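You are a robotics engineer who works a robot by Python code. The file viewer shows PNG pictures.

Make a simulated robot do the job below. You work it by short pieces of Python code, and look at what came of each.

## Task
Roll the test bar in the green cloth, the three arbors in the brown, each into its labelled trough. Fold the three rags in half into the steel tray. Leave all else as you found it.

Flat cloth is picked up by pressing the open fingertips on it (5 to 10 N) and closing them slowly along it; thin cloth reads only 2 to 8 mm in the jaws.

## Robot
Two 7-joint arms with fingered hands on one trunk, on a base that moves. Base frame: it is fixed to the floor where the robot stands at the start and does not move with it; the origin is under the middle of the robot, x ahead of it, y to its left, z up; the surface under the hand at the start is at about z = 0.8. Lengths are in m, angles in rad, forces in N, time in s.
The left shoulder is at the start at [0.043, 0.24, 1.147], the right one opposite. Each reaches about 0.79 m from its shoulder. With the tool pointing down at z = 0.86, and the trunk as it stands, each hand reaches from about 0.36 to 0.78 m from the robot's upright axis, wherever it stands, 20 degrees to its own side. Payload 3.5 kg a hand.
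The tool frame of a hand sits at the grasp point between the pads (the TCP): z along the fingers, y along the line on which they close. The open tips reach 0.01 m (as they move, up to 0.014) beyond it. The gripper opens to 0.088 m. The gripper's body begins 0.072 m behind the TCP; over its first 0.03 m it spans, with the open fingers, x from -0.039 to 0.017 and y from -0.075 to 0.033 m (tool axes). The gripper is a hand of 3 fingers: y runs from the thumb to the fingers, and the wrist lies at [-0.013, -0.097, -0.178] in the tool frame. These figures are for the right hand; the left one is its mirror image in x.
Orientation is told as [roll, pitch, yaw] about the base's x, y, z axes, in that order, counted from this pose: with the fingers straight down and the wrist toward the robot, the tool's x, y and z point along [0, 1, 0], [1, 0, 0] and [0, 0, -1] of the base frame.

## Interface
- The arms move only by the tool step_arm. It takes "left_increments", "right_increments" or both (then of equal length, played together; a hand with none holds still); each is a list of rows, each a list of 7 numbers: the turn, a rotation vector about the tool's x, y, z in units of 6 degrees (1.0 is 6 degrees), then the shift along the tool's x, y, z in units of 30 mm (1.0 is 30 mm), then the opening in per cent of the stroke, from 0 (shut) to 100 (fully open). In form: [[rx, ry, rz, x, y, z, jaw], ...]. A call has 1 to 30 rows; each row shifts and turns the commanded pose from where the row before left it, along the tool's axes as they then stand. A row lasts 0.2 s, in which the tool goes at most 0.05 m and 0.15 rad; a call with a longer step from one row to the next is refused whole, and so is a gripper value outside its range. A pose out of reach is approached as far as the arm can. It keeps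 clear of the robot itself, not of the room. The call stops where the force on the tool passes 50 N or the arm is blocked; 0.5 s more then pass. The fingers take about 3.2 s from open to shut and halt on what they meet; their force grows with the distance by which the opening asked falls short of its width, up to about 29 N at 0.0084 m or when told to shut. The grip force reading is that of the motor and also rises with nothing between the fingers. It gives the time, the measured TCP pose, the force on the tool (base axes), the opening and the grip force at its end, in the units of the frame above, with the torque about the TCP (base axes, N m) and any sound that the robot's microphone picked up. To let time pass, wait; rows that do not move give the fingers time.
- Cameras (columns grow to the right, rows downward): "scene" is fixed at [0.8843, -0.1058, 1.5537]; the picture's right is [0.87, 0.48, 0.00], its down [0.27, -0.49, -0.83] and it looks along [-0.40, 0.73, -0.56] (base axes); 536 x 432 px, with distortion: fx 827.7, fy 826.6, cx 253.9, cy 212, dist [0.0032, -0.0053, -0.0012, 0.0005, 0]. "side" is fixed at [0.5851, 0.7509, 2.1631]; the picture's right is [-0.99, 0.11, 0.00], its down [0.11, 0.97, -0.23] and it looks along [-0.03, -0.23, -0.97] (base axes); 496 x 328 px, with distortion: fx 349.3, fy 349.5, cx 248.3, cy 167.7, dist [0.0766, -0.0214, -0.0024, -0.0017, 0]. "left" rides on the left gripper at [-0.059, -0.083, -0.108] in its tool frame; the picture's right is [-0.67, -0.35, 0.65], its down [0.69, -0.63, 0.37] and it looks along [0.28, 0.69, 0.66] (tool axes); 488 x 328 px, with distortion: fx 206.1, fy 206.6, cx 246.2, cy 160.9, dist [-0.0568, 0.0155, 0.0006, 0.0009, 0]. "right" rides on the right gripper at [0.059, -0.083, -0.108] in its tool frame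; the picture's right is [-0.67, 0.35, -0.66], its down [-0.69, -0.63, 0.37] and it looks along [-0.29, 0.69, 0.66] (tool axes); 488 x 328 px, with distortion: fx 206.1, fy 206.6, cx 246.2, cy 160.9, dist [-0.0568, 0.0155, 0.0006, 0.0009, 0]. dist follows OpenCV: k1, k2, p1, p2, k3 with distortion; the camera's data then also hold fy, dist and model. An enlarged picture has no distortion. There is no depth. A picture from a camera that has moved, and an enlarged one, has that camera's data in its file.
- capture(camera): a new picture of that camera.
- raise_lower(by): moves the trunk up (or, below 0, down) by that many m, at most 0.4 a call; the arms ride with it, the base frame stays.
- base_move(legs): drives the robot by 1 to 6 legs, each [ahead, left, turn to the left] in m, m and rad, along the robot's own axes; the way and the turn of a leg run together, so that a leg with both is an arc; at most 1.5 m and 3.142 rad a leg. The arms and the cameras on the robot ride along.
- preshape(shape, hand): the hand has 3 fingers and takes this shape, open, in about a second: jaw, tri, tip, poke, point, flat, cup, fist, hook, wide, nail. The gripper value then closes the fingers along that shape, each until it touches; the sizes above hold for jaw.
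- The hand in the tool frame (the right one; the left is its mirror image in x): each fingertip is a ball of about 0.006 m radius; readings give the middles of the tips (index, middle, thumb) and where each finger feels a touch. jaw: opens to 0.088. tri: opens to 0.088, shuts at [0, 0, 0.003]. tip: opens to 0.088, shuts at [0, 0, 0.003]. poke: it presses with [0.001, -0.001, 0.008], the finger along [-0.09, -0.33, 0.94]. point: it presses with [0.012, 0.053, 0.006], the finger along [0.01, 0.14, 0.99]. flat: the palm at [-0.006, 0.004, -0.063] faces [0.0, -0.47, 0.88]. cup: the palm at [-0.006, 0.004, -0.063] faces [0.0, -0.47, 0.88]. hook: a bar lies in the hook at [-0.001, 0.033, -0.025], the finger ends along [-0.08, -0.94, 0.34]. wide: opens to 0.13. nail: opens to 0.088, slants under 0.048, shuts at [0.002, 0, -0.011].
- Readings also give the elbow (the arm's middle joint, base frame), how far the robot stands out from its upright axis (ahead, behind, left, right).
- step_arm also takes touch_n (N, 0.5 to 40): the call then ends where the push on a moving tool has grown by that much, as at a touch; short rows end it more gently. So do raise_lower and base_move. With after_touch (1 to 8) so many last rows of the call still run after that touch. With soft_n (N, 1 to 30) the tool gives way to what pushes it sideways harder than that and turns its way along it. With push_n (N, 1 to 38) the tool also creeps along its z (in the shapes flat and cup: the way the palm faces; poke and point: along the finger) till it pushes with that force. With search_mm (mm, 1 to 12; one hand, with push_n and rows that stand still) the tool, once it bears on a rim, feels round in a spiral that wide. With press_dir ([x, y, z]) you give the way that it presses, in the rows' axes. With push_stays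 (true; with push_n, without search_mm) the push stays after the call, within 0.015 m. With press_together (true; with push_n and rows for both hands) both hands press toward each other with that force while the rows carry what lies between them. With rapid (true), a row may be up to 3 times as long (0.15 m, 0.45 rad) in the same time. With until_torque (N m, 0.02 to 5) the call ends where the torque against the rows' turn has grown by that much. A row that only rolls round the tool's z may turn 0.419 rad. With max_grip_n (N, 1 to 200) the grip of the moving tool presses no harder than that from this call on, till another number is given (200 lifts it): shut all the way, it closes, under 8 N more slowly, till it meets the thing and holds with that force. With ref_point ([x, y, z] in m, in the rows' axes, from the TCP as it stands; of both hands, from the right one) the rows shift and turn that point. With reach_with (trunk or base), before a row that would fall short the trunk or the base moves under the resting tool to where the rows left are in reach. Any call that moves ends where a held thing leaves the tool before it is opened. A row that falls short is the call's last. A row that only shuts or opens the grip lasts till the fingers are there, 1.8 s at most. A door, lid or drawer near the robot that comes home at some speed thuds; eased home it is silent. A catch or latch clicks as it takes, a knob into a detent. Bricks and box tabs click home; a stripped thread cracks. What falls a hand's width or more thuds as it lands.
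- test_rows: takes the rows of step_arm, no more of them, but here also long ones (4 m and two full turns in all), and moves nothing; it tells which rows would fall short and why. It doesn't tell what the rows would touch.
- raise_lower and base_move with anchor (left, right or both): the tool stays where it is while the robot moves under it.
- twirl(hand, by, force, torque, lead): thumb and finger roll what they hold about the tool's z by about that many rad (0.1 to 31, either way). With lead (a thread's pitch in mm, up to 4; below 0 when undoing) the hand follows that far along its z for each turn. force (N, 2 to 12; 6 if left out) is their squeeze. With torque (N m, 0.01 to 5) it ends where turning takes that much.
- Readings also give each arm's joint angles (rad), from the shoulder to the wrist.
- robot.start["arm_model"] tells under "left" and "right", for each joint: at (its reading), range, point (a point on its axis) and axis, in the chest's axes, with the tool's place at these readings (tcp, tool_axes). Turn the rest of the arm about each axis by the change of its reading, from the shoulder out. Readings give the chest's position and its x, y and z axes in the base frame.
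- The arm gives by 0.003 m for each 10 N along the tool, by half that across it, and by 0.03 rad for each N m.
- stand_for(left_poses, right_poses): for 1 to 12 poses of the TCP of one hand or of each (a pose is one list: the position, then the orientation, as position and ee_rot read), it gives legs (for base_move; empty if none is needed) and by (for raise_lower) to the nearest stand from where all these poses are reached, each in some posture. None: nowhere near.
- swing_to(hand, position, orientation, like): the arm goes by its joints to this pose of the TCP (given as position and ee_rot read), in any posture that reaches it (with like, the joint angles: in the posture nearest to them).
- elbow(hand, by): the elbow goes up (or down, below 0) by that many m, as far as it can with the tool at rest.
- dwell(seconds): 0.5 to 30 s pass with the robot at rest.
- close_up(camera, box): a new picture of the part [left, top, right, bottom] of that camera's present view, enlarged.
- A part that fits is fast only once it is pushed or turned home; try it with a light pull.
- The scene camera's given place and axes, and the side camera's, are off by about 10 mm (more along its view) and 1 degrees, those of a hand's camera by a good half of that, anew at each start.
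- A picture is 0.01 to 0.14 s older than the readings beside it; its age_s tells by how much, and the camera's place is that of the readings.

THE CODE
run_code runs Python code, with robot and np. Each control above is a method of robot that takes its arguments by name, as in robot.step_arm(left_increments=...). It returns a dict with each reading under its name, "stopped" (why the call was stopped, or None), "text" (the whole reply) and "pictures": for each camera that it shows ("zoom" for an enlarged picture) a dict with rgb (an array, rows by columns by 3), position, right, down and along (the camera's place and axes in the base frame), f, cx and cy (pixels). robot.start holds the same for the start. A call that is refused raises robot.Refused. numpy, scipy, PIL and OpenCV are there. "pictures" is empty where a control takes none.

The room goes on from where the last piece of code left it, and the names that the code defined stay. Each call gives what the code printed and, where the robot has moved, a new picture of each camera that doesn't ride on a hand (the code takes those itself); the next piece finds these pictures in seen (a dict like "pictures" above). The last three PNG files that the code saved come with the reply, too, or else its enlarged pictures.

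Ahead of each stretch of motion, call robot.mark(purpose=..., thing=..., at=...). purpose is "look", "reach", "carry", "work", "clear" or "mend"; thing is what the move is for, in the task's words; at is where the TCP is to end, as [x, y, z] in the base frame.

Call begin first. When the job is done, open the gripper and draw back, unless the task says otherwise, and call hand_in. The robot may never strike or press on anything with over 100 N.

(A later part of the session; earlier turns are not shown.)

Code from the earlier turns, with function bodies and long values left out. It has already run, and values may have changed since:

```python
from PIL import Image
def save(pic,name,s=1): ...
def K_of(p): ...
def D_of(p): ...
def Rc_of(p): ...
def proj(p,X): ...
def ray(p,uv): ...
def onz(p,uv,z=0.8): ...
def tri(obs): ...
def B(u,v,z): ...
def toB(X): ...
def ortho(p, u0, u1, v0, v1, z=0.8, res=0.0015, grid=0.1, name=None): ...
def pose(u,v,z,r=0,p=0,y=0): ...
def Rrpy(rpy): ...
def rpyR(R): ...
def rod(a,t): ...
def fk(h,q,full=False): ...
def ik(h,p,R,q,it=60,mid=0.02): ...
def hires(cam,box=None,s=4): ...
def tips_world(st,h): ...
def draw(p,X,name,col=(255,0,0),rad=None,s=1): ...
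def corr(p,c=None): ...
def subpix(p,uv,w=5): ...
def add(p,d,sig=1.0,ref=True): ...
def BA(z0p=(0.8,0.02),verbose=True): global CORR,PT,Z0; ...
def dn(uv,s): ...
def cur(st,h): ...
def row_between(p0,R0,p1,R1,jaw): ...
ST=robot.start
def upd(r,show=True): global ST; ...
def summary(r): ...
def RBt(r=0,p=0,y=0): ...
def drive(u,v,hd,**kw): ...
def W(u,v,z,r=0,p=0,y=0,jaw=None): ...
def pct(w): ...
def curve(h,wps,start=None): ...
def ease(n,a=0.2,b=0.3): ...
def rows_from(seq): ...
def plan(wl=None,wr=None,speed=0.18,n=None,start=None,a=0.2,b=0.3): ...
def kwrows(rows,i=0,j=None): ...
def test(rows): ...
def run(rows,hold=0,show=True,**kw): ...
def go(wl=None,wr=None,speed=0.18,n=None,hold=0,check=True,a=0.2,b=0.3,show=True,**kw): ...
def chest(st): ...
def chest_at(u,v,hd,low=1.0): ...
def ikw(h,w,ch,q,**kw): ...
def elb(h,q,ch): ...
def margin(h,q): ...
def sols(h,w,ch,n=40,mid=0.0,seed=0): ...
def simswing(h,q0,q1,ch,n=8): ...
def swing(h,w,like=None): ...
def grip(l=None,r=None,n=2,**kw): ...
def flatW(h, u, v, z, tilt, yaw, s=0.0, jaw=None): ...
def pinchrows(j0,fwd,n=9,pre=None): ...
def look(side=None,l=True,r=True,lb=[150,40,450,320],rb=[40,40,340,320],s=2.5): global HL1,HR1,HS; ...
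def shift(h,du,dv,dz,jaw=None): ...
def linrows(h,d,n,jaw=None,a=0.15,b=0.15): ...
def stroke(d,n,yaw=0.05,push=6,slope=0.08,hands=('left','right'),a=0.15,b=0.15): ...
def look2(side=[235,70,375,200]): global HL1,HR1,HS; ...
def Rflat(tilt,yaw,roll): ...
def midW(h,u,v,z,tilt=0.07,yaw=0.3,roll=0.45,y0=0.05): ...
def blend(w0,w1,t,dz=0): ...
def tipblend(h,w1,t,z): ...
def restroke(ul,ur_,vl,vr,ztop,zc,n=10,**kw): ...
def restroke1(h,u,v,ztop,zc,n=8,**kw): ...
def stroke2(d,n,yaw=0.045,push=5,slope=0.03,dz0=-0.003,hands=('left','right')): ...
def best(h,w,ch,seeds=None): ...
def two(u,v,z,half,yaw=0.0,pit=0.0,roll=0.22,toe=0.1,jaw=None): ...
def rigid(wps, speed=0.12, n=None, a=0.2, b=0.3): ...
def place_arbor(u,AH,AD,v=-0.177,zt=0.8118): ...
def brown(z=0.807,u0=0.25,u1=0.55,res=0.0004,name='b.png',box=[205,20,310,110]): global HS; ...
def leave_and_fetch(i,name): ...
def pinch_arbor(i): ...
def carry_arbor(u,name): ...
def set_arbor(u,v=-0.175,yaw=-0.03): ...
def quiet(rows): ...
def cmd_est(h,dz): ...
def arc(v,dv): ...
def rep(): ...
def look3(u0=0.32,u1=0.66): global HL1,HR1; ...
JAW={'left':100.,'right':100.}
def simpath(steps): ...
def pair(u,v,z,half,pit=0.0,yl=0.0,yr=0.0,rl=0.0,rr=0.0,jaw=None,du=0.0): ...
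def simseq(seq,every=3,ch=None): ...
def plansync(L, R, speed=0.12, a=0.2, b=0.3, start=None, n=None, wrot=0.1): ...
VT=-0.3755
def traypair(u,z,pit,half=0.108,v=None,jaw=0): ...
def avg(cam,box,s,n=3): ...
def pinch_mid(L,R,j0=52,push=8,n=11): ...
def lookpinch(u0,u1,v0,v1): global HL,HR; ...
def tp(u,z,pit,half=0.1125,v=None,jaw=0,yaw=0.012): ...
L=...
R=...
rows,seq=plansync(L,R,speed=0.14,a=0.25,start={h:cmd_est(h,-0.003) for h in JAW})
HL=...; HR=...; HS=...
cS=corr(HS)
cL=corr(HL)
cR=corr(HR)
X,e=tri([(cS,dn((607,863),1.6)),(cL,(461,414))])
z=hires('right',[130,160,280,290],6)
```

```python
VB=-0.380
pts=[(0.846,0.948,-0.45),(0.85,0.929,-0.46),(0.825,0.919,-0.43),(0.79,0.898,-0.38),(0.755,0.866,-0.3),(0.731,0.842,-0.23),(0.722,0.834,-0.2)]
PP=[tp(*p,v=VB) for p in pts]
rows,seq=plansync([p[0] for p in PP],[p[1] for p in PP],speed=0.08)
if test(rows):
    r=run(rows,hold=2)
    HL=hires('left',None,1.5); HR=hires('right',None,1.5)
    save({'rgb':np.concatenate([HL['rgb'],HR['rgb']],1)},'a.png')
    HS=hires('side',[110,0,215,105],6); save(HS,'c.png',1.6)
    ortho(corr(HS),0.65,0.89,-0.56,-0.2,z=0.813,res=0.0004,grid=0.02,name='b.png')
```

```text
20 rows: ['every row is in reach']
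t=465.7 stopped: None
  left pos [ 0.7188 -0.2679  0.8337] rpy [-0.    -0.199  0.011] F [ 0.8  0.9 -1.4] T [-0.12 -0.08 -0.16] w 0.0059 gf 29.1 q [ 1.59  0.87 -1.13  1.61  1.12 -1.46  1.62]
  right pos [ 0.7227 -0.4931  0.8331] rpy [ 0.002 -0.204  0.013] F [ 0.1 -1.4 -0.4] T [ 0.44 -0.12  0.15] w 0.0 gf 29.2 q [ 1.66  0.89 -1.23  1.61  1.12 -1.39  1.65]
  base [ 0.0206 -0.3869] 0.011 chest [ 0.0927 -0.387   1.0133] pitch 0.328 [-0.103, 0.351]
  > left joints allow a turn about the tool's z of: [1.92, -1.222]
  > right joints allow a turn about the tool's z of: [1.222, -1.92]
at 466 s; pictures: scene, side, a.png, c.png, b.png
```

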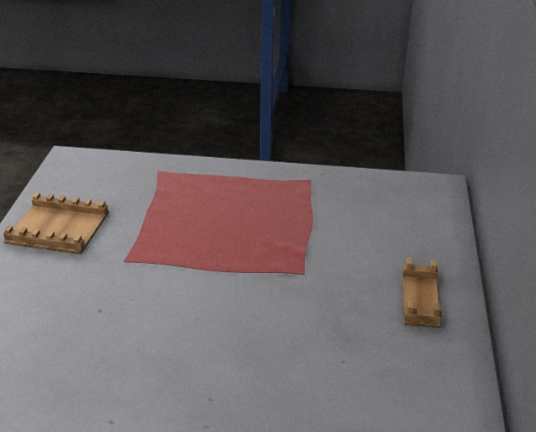

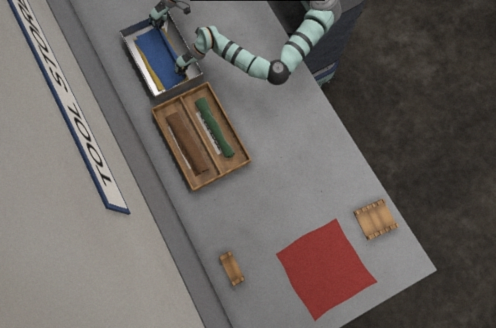

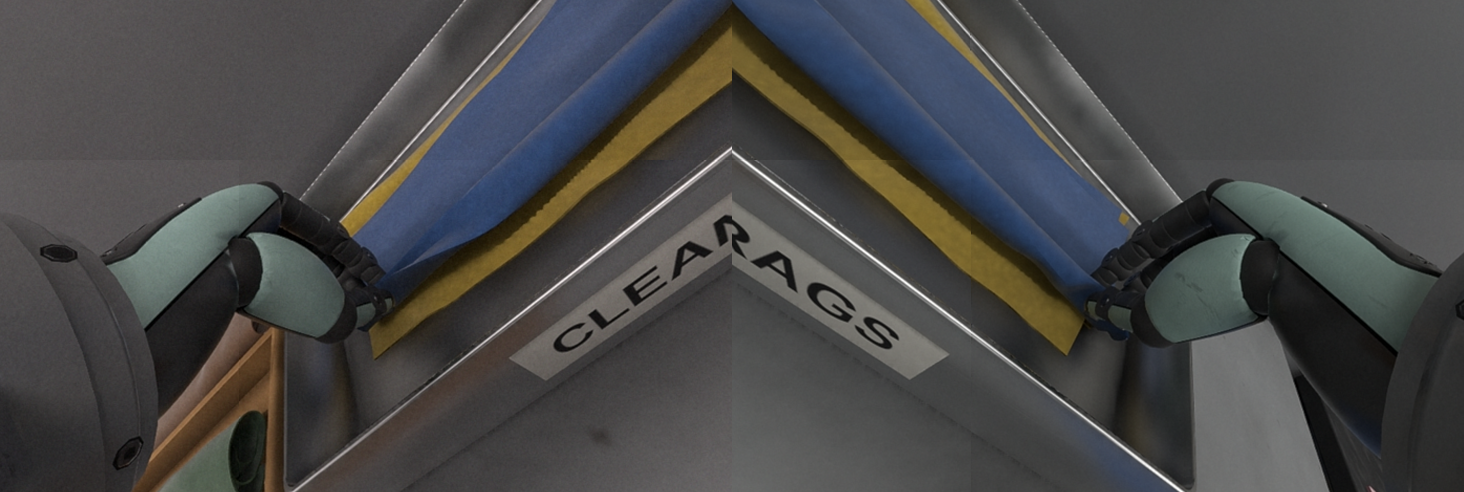

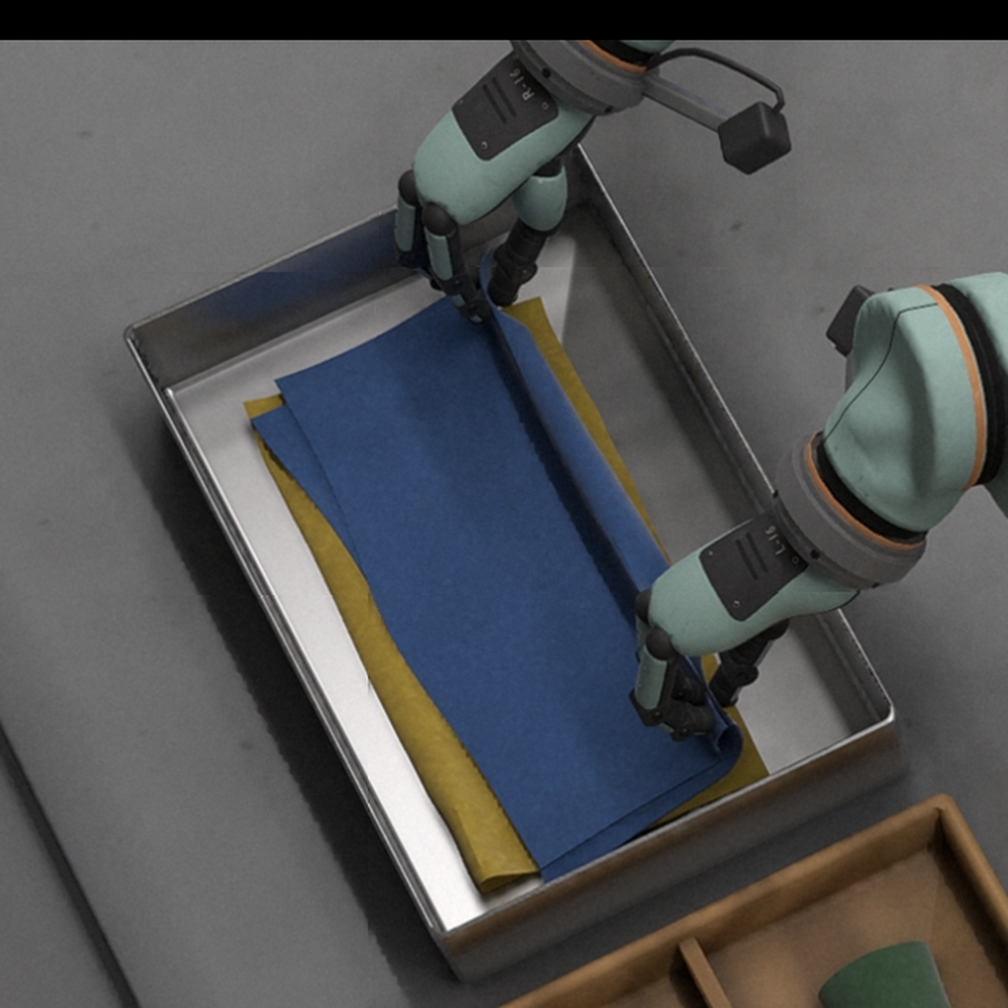

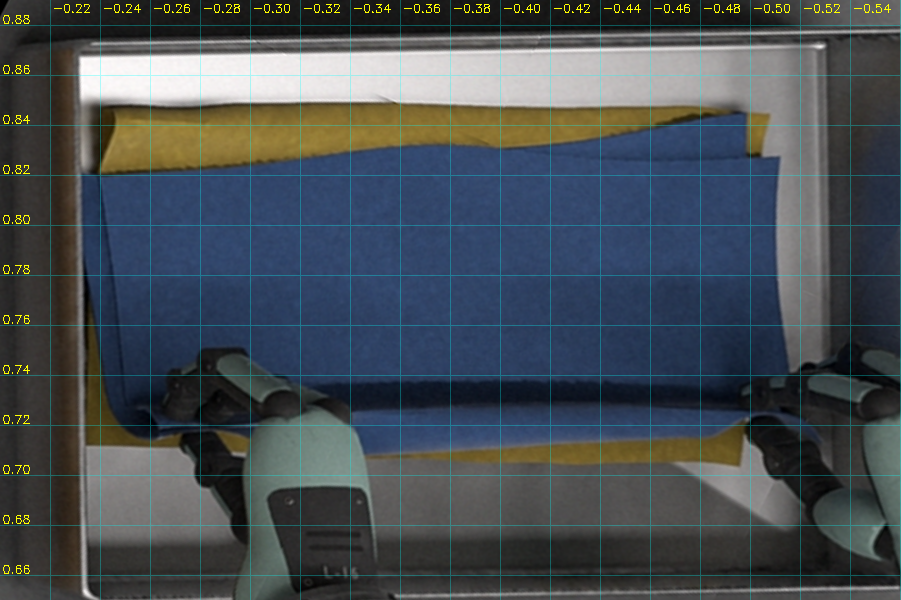

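```python
robot.mark(purpose='clear',thing='blue rag',at=B(0.60,-0.15,0.91).tolist())
rows={}
for h in JAW:
    rr=linrows(h,(0.0,0,0.005),4)
    for i,rw in enumerate(rr): rw[6]=[7,13,19,23][i]
    rows[h]=rr
r=run(rows,hold=1,show=False)
PP=[tp(0.716,0.852,-0.17,v=VB,jaw=23),tp(0.705,0.88,-0.12,v=VB,jaw=28),tp(0.69,0.915,-0.06,v=VB,jaw=45)]
rows,seq=plansync([p[0] for p in PP],[p[1] for p in PP],speed=0.1,a=0.4,b=0.2)
if test(rows):
    r=run(rows,hold=1)
    HL=hires('left',None,1.5); HR=hires('right',None,1.5)
    save({'rgb':np.concatenate([HL['rgb'],HR['rgb']],1)},'a.png')
    HS=hires('side',[110,0,215,105],6); save(HS,'c.png',1.6)
    ims=[ortho(corr(p),0.66,0.89,-0.55,-0.2,z=0.814,res=0.0005,grid=0.05) for p in (HL,HR,HS)]
    Image.fromarray(np.concatenate([np.concatenate(ims[:2],1),np.concatenate([ims[2],ims[2]*0],1)],0)).save('b.png')
```

```text
7 rows: ['every row is in reach']
t=468.9 stopped: None
  left pos [ 0.6888 -0.2674  0.9152] rpy [-0.004 -0.065  0.01 ] F [-0.  -0.1 -3.8] T [ 0.   -0.13  0.04] w 0.036 gf 0.0 q [ 1.77  0.94 -1.09  1.63  1.52 -1.68  1.61]
  right pos [ 0.6919 -0.4922  0.9158] rpy [-0.    -0.058  0.015] F [ 0.  -3.8 -0.4] T [ 0.55 -0.12  0.14] w 0.0365 gf 0.0 q [ 1.83  0.94 -1.17  1.62  1.54 -1.63  1.6 ]
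  base [ 0.0206 -0.3869] 0.011 chest [ 0.0927 -0.3872  1.0133] pitch 0.328 [-0.103, 0.351]
  > left joints allow a turn about the tool's z of: [2.094, -1.571]
  > right joints allow a turn about the tool's z of: [1.571, -1.92]
at 469 s; pictures: scene, side, a.png, c.png, b.png
```

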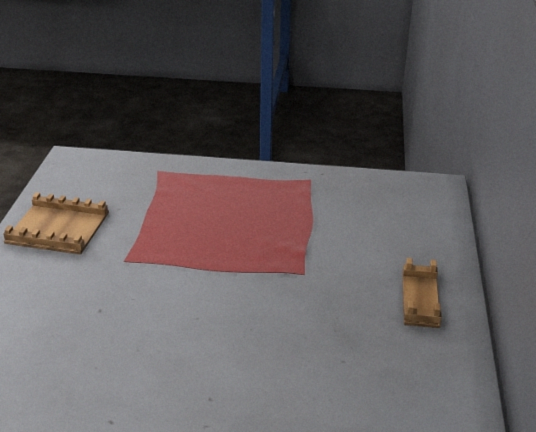

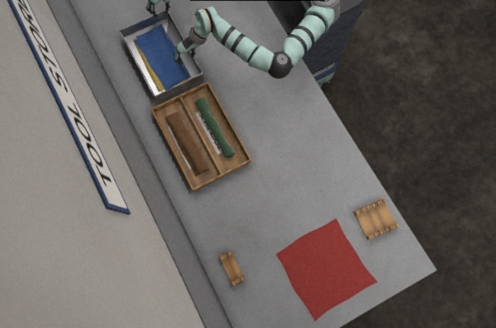

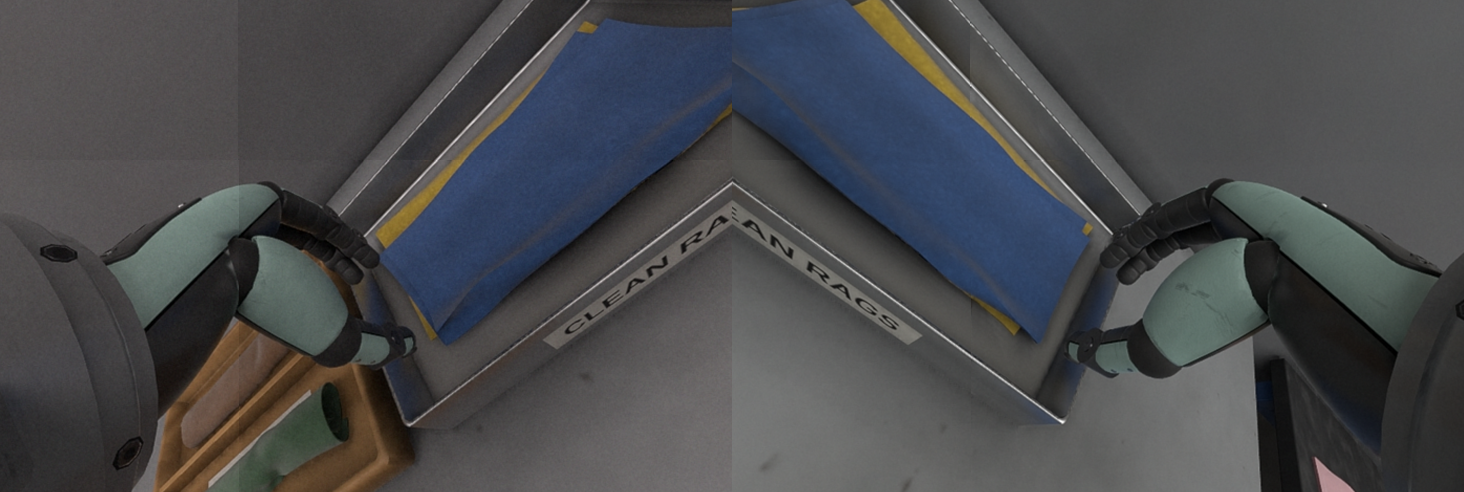

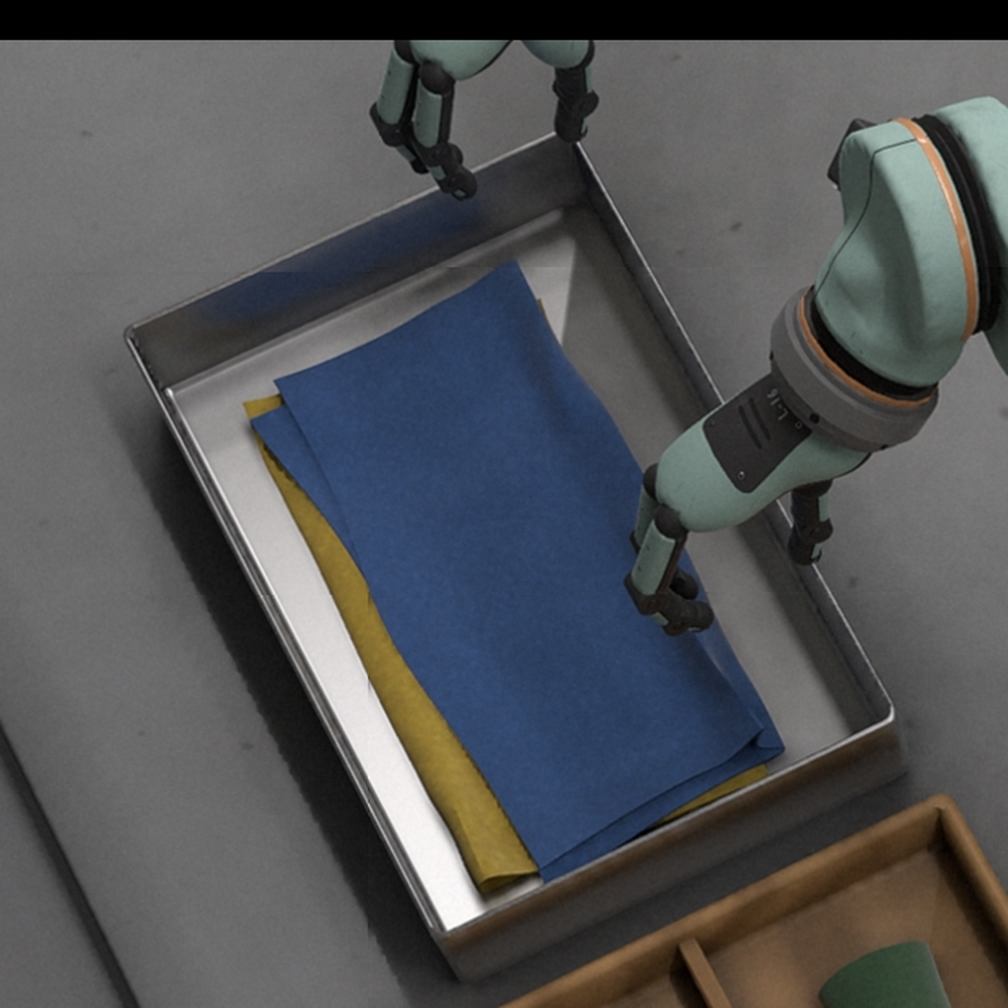

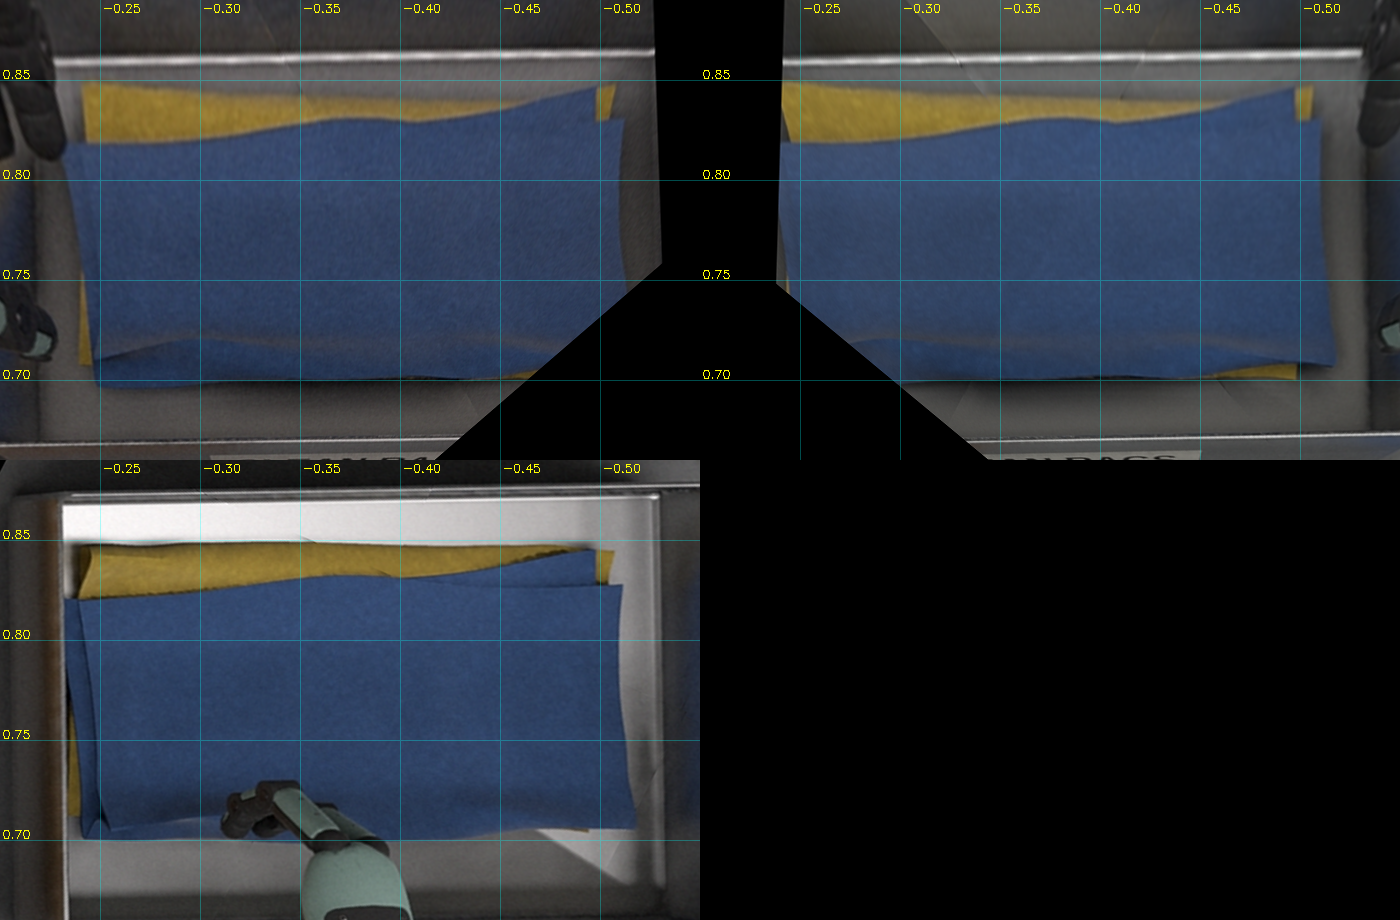

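```python
HC=hires('scene',[110,160,330,290],5); HY2=hires('side',[265,205,390,328],6)
ims=[ortho(corr(p),0.42,0.76,0.52,0.86,z=0.8025,res=0.0005,grid=0.05) for p in (HY2,HC)]
Image.fromarray(np.concatenate(ims,1)).save('b.png')
robot.mark(purpose='reach',thing='red rag',at=B(0.575,0.797,0.8138).tolist())
r=upd(robot.base_move(legs=[[0.0,1.0,0.0]]))
```

```text
t=474.2 stopped: None
  left pos [0.6888 0.7106 0.9152] rpy [-0.002 -0.065 -0.006] F [-0.2  1.7 -2.2] T [-0.26 -0.08 -0.19] w 0.036 gf 0.1 q [ 1.77  0.94 -1.09  1.64  1.52 -1.68  1.61]
  right pos [0.6885 0.4861 0.9151] rpy [ 0.    -0.058 -0.001] F [-1.4 -3.3  0.6] T [ 0.53 -0.09  0.12] w 0.0367 gf 0.0 q [ 1.83  0.94 -1.17  1.62  1.54 -1.62  1.6 ]
  base [0.0215 0.6042] -0.007 chest [0.0909 0.6001 1.0134] pitch 0.328 [-0.104, 0.351]
at 474 s; pictures: scene, side, b.png
```

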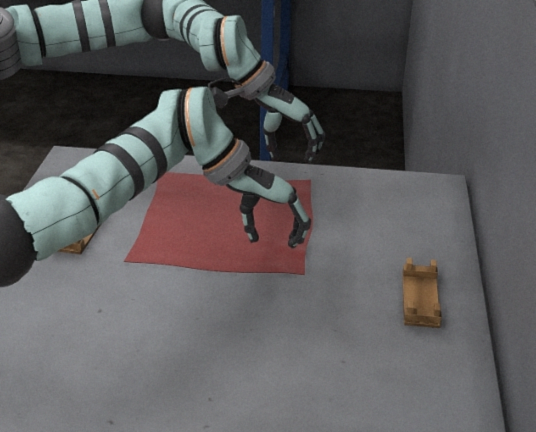

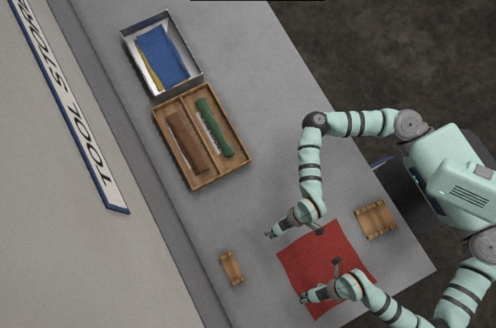

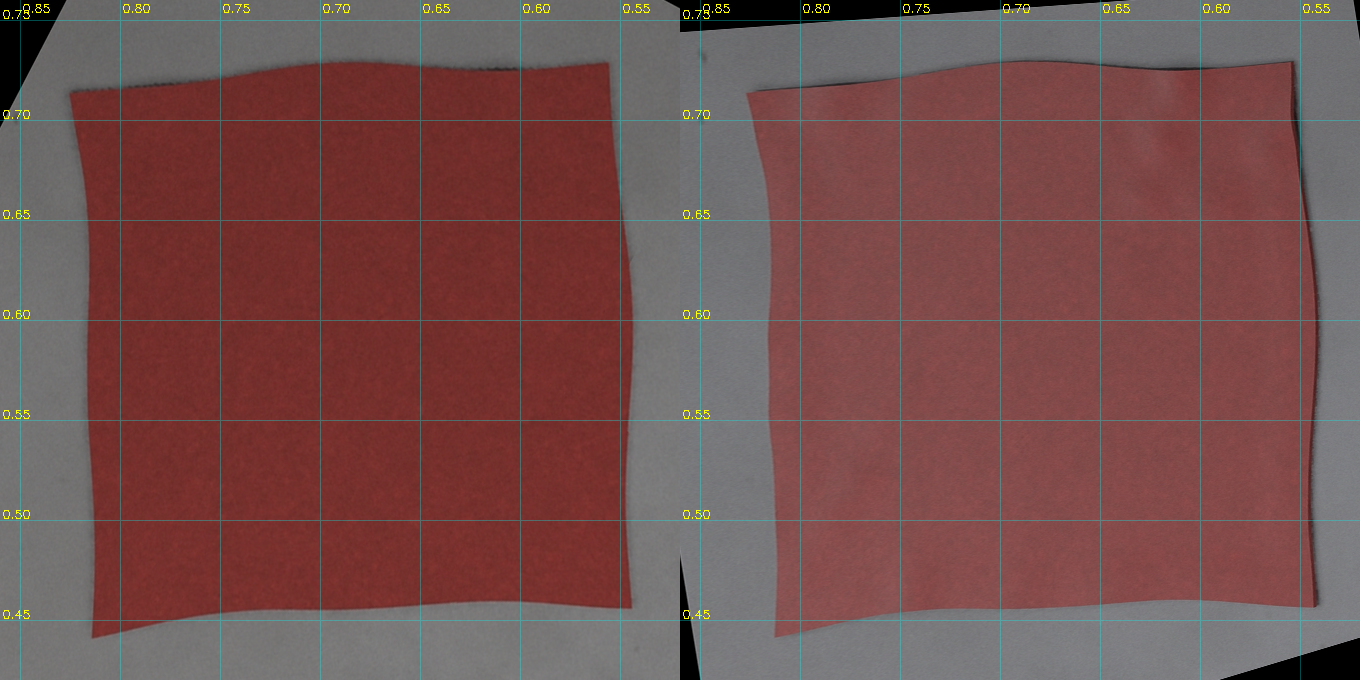

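```python
L=[W(0.62,0.765,0.895,0,-0.03,0.03,52),W(0.58,0.791,0.85,0,-0.012,0.05,52),W(0.577,0.792,0.8138,0,-0.012,0.05,52)]
R=[W(0.627,0.541,0.895,0,-0.03,0.03,52),W(0.591,0.567,0.85,0,-0.012,0.05,52),W(0.5885,0.568,0.8138,0,-0.012,0.05,52)]
rows,seq=plansync(L,R,speed=0.12,b=0.45)
if test(rows):
    r=run(rows,hold=2)
    for h in JAW: print(h,toB(tips_world(ST,h)).round(4).tolist())
    rr=[[0,0,0,0,0,0.0015/0.03,52]]*2+[[0,0,0,0,0,0,52]]*4+[[0,0,0,0,0,0,0.]]*4
    r=run({h:rr for h in JAW},push_n=8)
    for h in JAW: print(h,toB(tips_world(ST,h)).round(4).tolist())
    HL=hires('left',[150,0,488,328],2); HR=hires('right',[0,0,338,328],2)
    save({'rgb':np.concatenate([HL['rgb'],HR['rgb']],1)},'a.png')
    HC=hires('scene',[110,150,330,290],5); HY2=hires('side',[265,205,390,328],6); save(HC,'c.png')
    ims=[ortho(corr(p),0.42,0.76,0.52,0.86,z=0.8025,res=0.0005,grid=0.05) for p in (HY2,HC)]
    Image.fromarray(np.concatenate(ims,1)).save('b.png')
```

```text
11 rows: ['every row is in reach']
t=477.8 stopped: None
  left pos [0.578  0.7922 0.8136] rpy [-0.004 -0.012  0.053] F [-0.4 -0.1 -1.9] T [ 0.04 -0.18  0.07] w 0.0452 gf 0.0 q [ 1.48  1.27 -1.13  2.16  1.36 -1.61  1.86]
  right pos [0.5888 0.5689 0.8137] rpy [-0.003 -0.014  0.046] F [-2.1 -2.5 -0.9] T [ 0.34 -0.28  0.08] w 0.0452 gf 0.0 q [ 1.75  0.79 -1.33  1.91  1.41 -1.73  2.05]
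  base [0.0215 0.6041] -0.007 chest [0.0905 0.6014 1.0134] pitch 0.327 [-0.104, 0.351]
  > left joints allow a turn about the tool's z of: [2.443, -0.873]
  > right joints allow a turn about the tool's z of: [1.396, -2.793]
left [[0.6064, 0.7887, 0.8093], [0.6067, 0.8027, 0.8112], [0.5496, 0.7907, 0.8102]]
right [[0.6164, 0.575, 0.81], [0.6188, 0.5612, 0.8116], [0.5598, 0.5667, 0.8097]]
t=482.6 stopped: None
  left pos [0.5772 0.792  0.8099] rpy [-0.003 -0.014  0.053] F [-0.8 -1.5  7.6] T [-0.03  0.19  0.02] w 0.0 gf 29.2 q [ 1.46  1.26 -1.13  2.16  1.35 -1.6   1.86]
  right pos [0.5876 0.5692 0.8107] rpy [ 0.    -0.012  0.048] F [-0.2 -1.3  7.1] T [ 0.32 -0.06  0.05] w 0.0 gf 29.4 q [ 1.74  0.79 -1.33  1.9   1.4  -1.72  2.04]
  base [0.0215 0.6041] -0.007 chest [0.0878 0.601  1.0138] pitch 0.324 [-0.104, 0.351]
  > left joints allow a turn about the tool's z of: [2.618, -0.873]
  > right joints allow a turn about the tool's z of: [1.396, -2.793]
left [[0.5776, 0.7871, 0.8075], [0.5747, 0.801, 0.8091], [0.5669, 0.791, 0.8082]]
right [[0.5864, 0.5748, 0.8082], [0.588, 0.5604, 0.8075], [0.5758, 0.569, 0.809]]
at 483 s; pictures: scene, side, a.png, c.png, b.png
```

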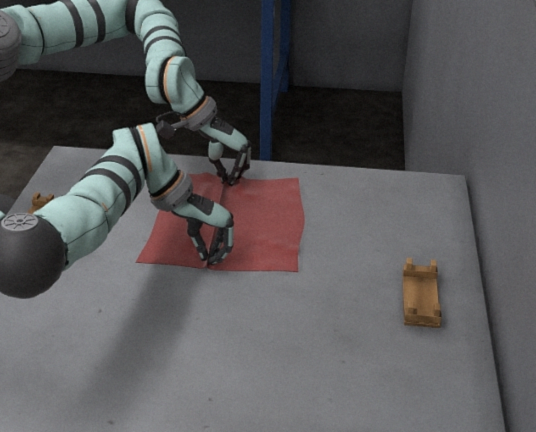

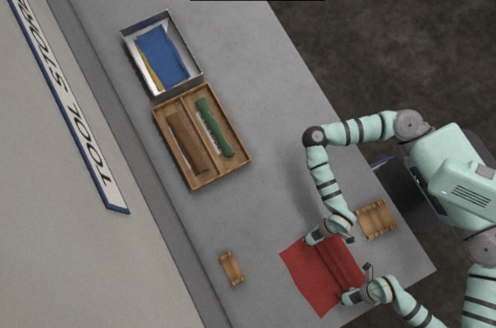

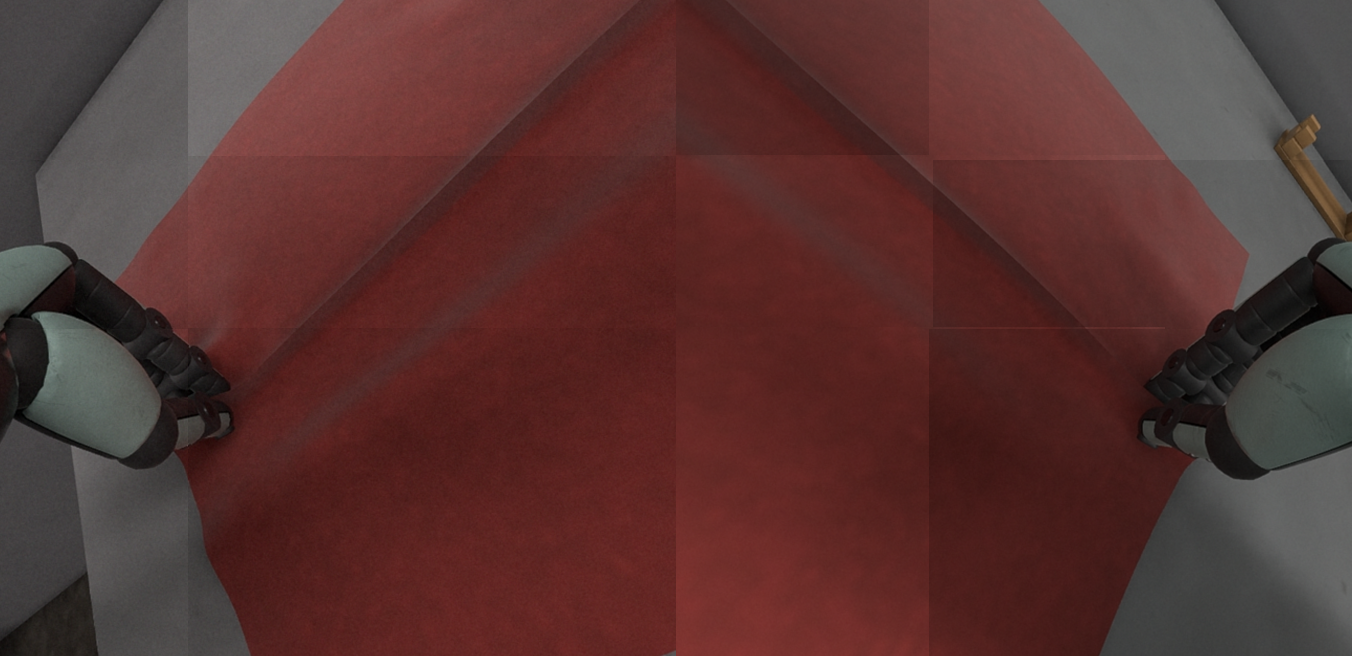

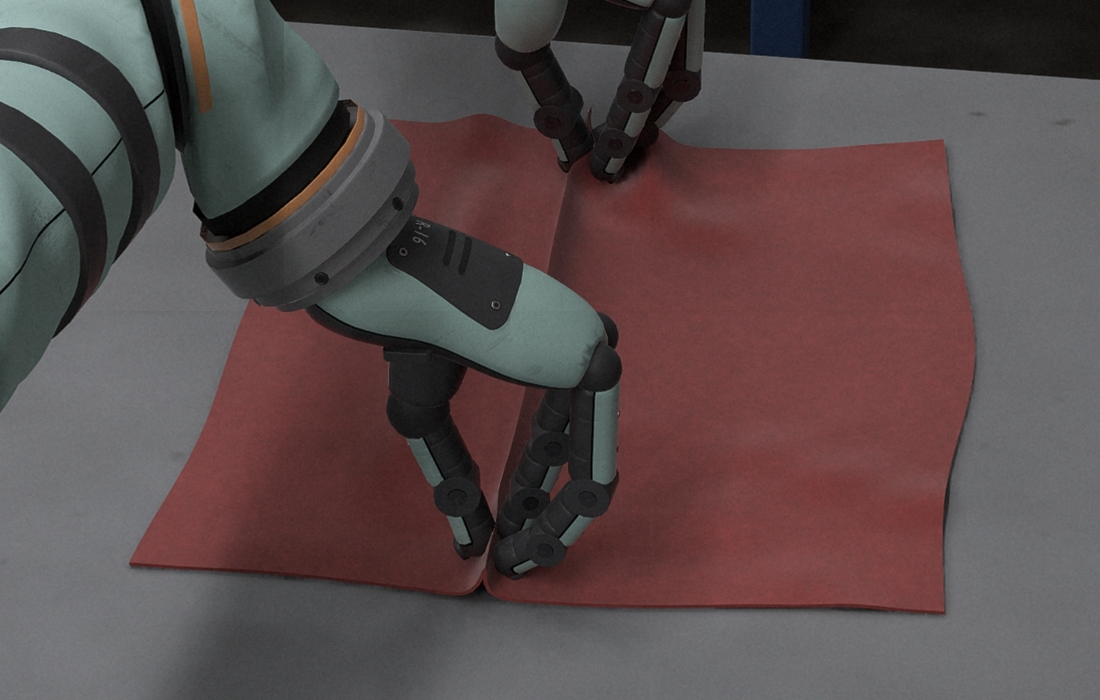

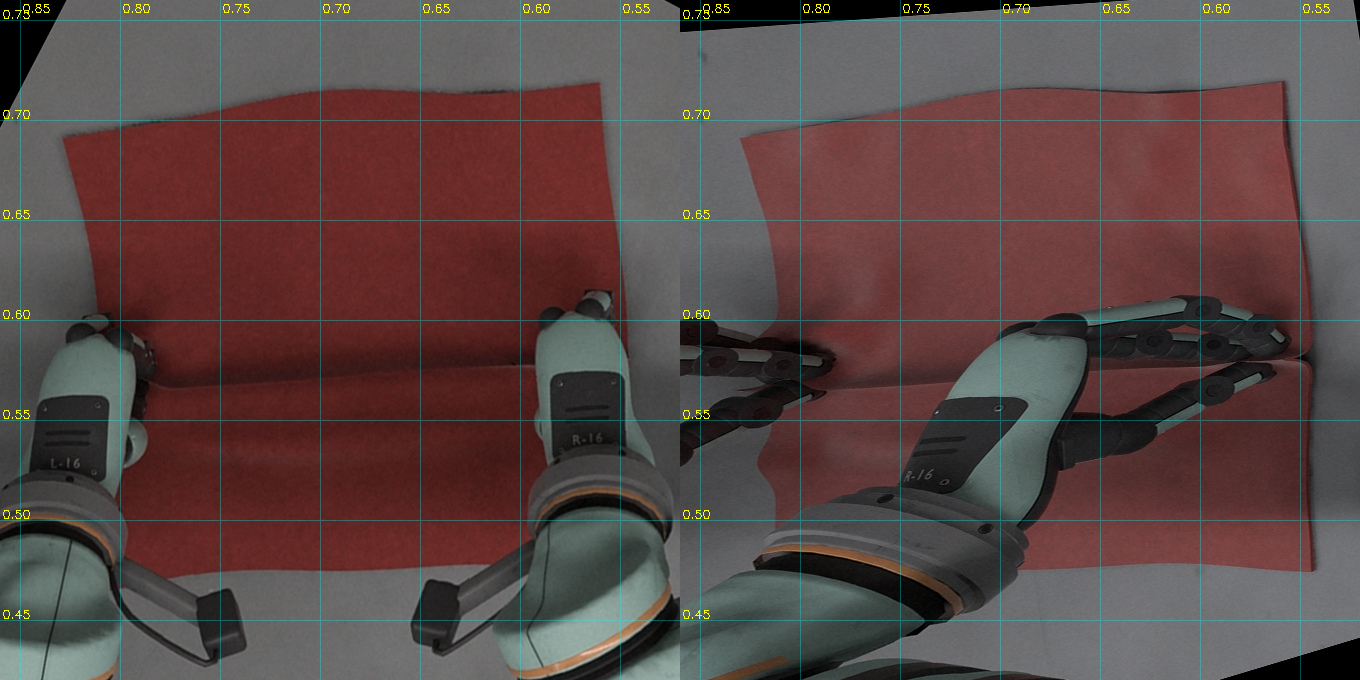

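```python
robot.mark(purpose='mend',thing='red rag',at=B(0.58,0.792,0.8138).tolist())
L=[shift('left',0.0,0,0.005,14),W(0.579,0.792,0.82,0,-0.012,0.05,46)]
R=[shift('right',0.0,0,0.005,14),W(0.592,0.568,0.82,0,-0.012,0.05,46)]
rows,seq=plansync(L,R,n=6,start={h:cmd_est(h,-0.0025) for h in JAW})
for h in rows:
    for rw,j in zip(rows[h],(8,16,24,32,40,46)): rw[6]=j
r=run(rows,hold=3)
for h in JAW: print(h,toB(tips_world(ST,h)).round(4).tolist())
HC=hires('scene',[110,150,330,290],5); HY2=hires('side',[265,205,390,328],6); save(HC,'c.png')
ims=[ortho(corr(p),0.42,0.76,0.52,0.86,z=0.8025,res=0.0005,grid=0.05) for p in (HY2,HC)]
Image.fromarray(np.concatenate(ims,1)).save('b.png')
```

```text
t=485.1 stopped: None
  left pos [0.5796 0.7919 0.8177] rpy [ 0.002 -0.012  0.046] F [-1.1  1.7 -2.6] T [-0.27 -0.19 -0.09] w 0.0394 gf 0.0 q [ 1.48  1.27 -1.12  2.16  1.38 -1.62  1.85]
  right pos [0.5931 0.5674 0.817 ] rpy [-0.002 -0.011  0.046] F [-3.4 -2.1 -2.4] T [ 0.18 -0.66  0.01] w 0.0394 gf 0.1 q [ 1.75  0.8  -1.32  1.9   1.42 -1.72  2.02]
  base [0.0215 0.6041] -0.007 chest [0.0905 0.6013 1.0134] pitch 0.327 [-0.104, 0.351]
  > left joints allow a turn about the tool's z of: [2.443, -0.873]
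  > right joints allow a turn about the tool's z of: [1.396, -2.618]
left [[0.6066, 0.7879, 0.8152], [0.6057, 0.8023, 0.8151], [0.5538, 0.791, 0.8151]]
right [[0.6188, 0.5732, 0.8144], [0.6192, 0.5587, 0.8144], [0.5656, 0.5654, 0.814]]
at 485 s; pictures: scene, side, c.png, b.png
```

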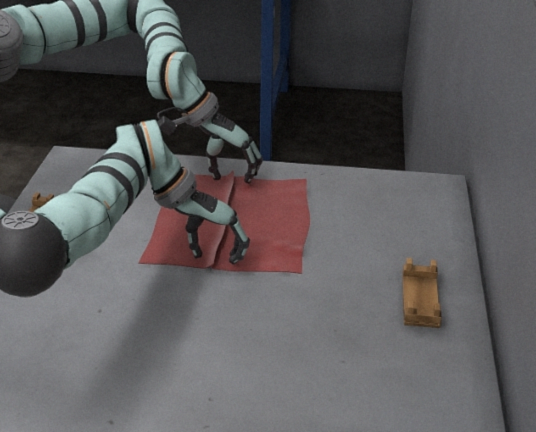

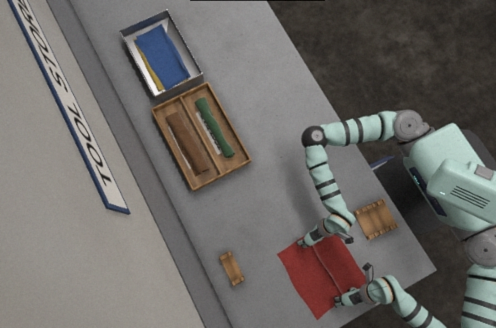

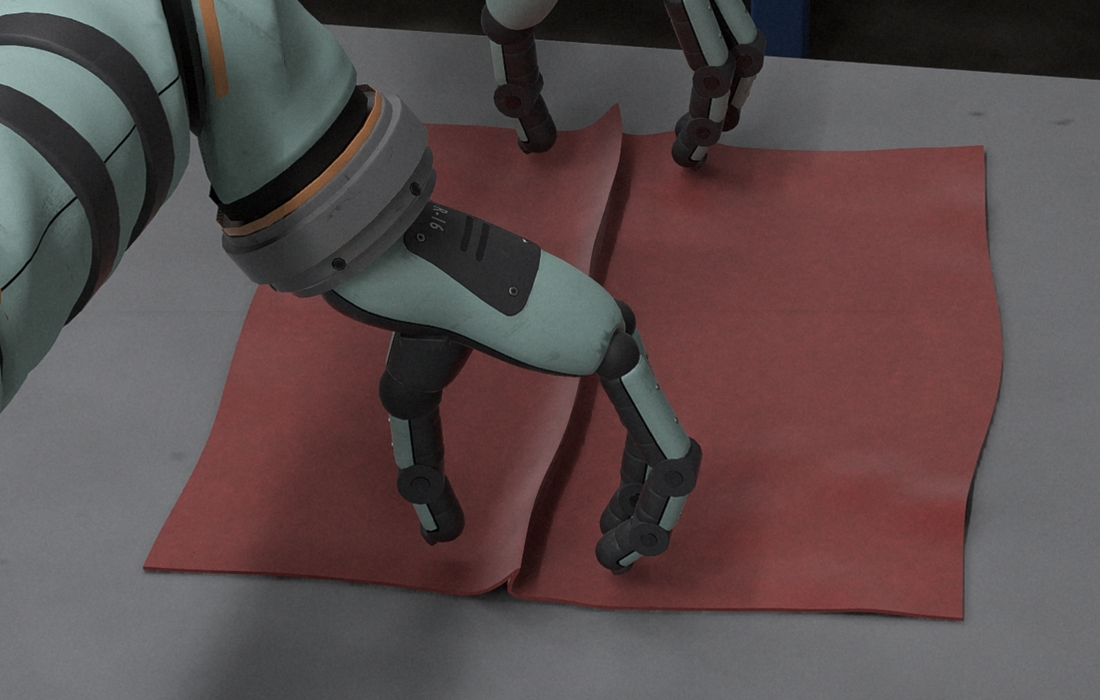

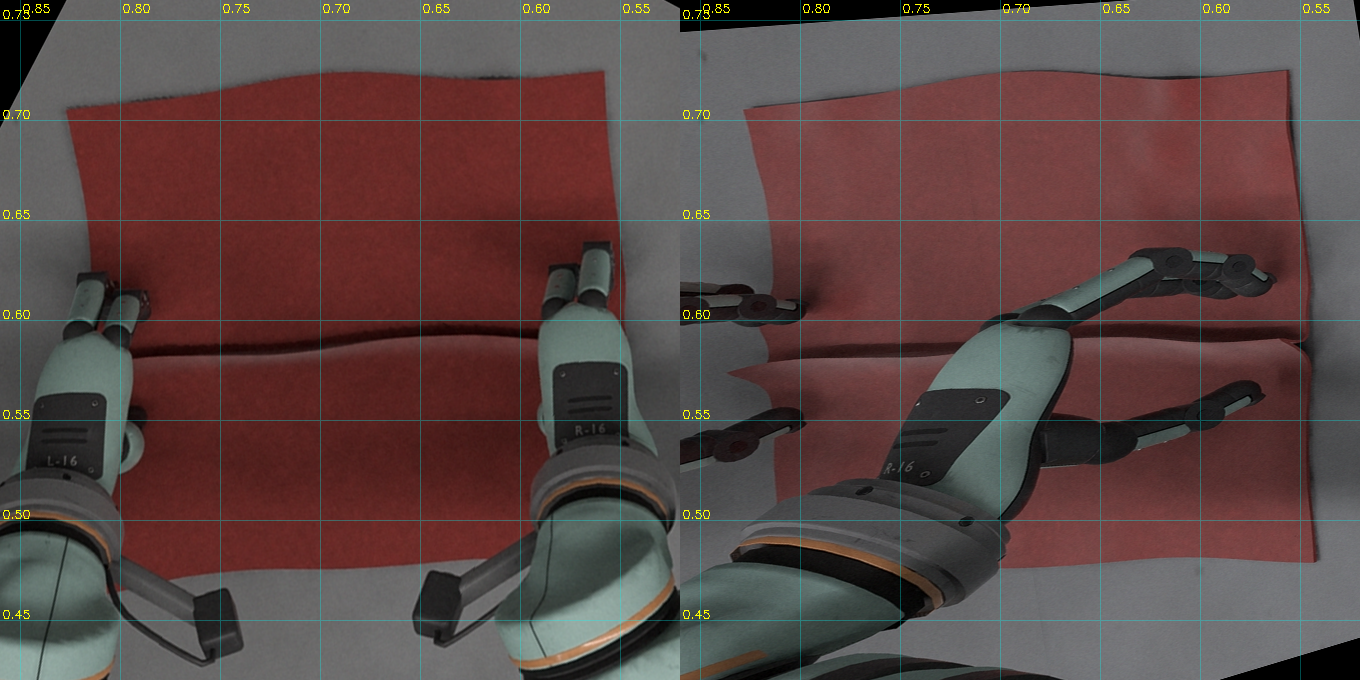

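```python
L=[W(0.5835,0.792,0.8135,0,-0.014,0.05,40)]; R=[W(0.598,0.568,0.8135,0,-0.014,0.05,40)]
rows,seq=plansync(L,R,n=2)
for h in rows:
    for rw in rows[h]: rw[6]=40
r=run(rows,hold=2,show=False)
for h in JAW: print(h,toB(tips_world(ST,h)).round(4).tolist())
jr=[40]*6+[35,30,25,20]+[20]*4+[15,10,5,0]+[0]*3
jl=[40]*10+[35,30,25,20,15,10,5,0]+[0]*3
e=0.0002/0.03
Lr=[[0,0,0,0,e if 5<i<18 else 0,0.0015/0.03 if i<2 else 0,float(j)] for i,j in enumerate(jl)]
Rr=[[0,0,0,0,e if 5<i<18 else 0,0.0015/0.03 if i<2 else 0,float(j)] for i,j in enumerate(jr)]
r=run({'left':Lr,'right':Rr},push_n=8)
for h in JAW: print(h,toB(tips_world(ST,h)).round(4).tolist())
HC=hires('scene',[110,150,330,290],5); HY2=hires('side',[265,205,390,328],6); save(HC,'c.png')
ims=[ortho(corr(p),0.42,0.76,0.52,0.86,z=0.8025,res=0.0005,grid=0.05) for p in (HY2,HC)]
Image.fromarray(np.concatenate(ims,1)).save('b.png')
```

```text
left [[0.6073, 0.788, 0.8104], [0.6074, 0.8026, 0.8104], [0.5592, 0.7912, 0.8097]]
right [[0.6207, 0.5739, 0.8108], [0.6231, 0.5597, 0.8103], [0.5737, 0.5665, 0.8101]]
t=494.0 stopped: None
  left pos [0.5851 0.7924 0.8093] rpy [-0.    -0.017  0.055] F [-1.6  0.9 10. ] T [-0.12 -0.18  0.  ] w 0.0067 gf 29.0 q [ 1.46  1.25 -1.13  2.13  1.34 -1.6   1.84]
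  right pos [0.6001 0.5692 0.8097] rpy [-0.    -0.023  0.057] F [ 0.2 -1.1  7.9] T [ 0.37 -0.17  0.04] w 0.0061 gf 28.9 q [ 1.73  0.78 -1.32  1.86  1.37 -1.68  1.98]
  base [0.0215 0.6041] -0.007 chest [0.0876 0.6015 1.0137] pitch 0.324 [-0.104, 0.351]
  > left joints allow a turn about the tool's z of: [2.618, -0.873]
  > right joints allow a turn about the tool's z of: [0.873, -2.793]
left [[0.5945, 0.7873, 0.8076], [0.5918, 0.8034, 0.8072], [0.5818, 0.7901, 0.8092]]
right [[0.6092, 0.5737, 0.8073], [0.609, 0.5618, 0.8084], [0.5968, 0.5692, 0.8098]]
at 494 s; pictures: scene, side, c.png, b.png
```

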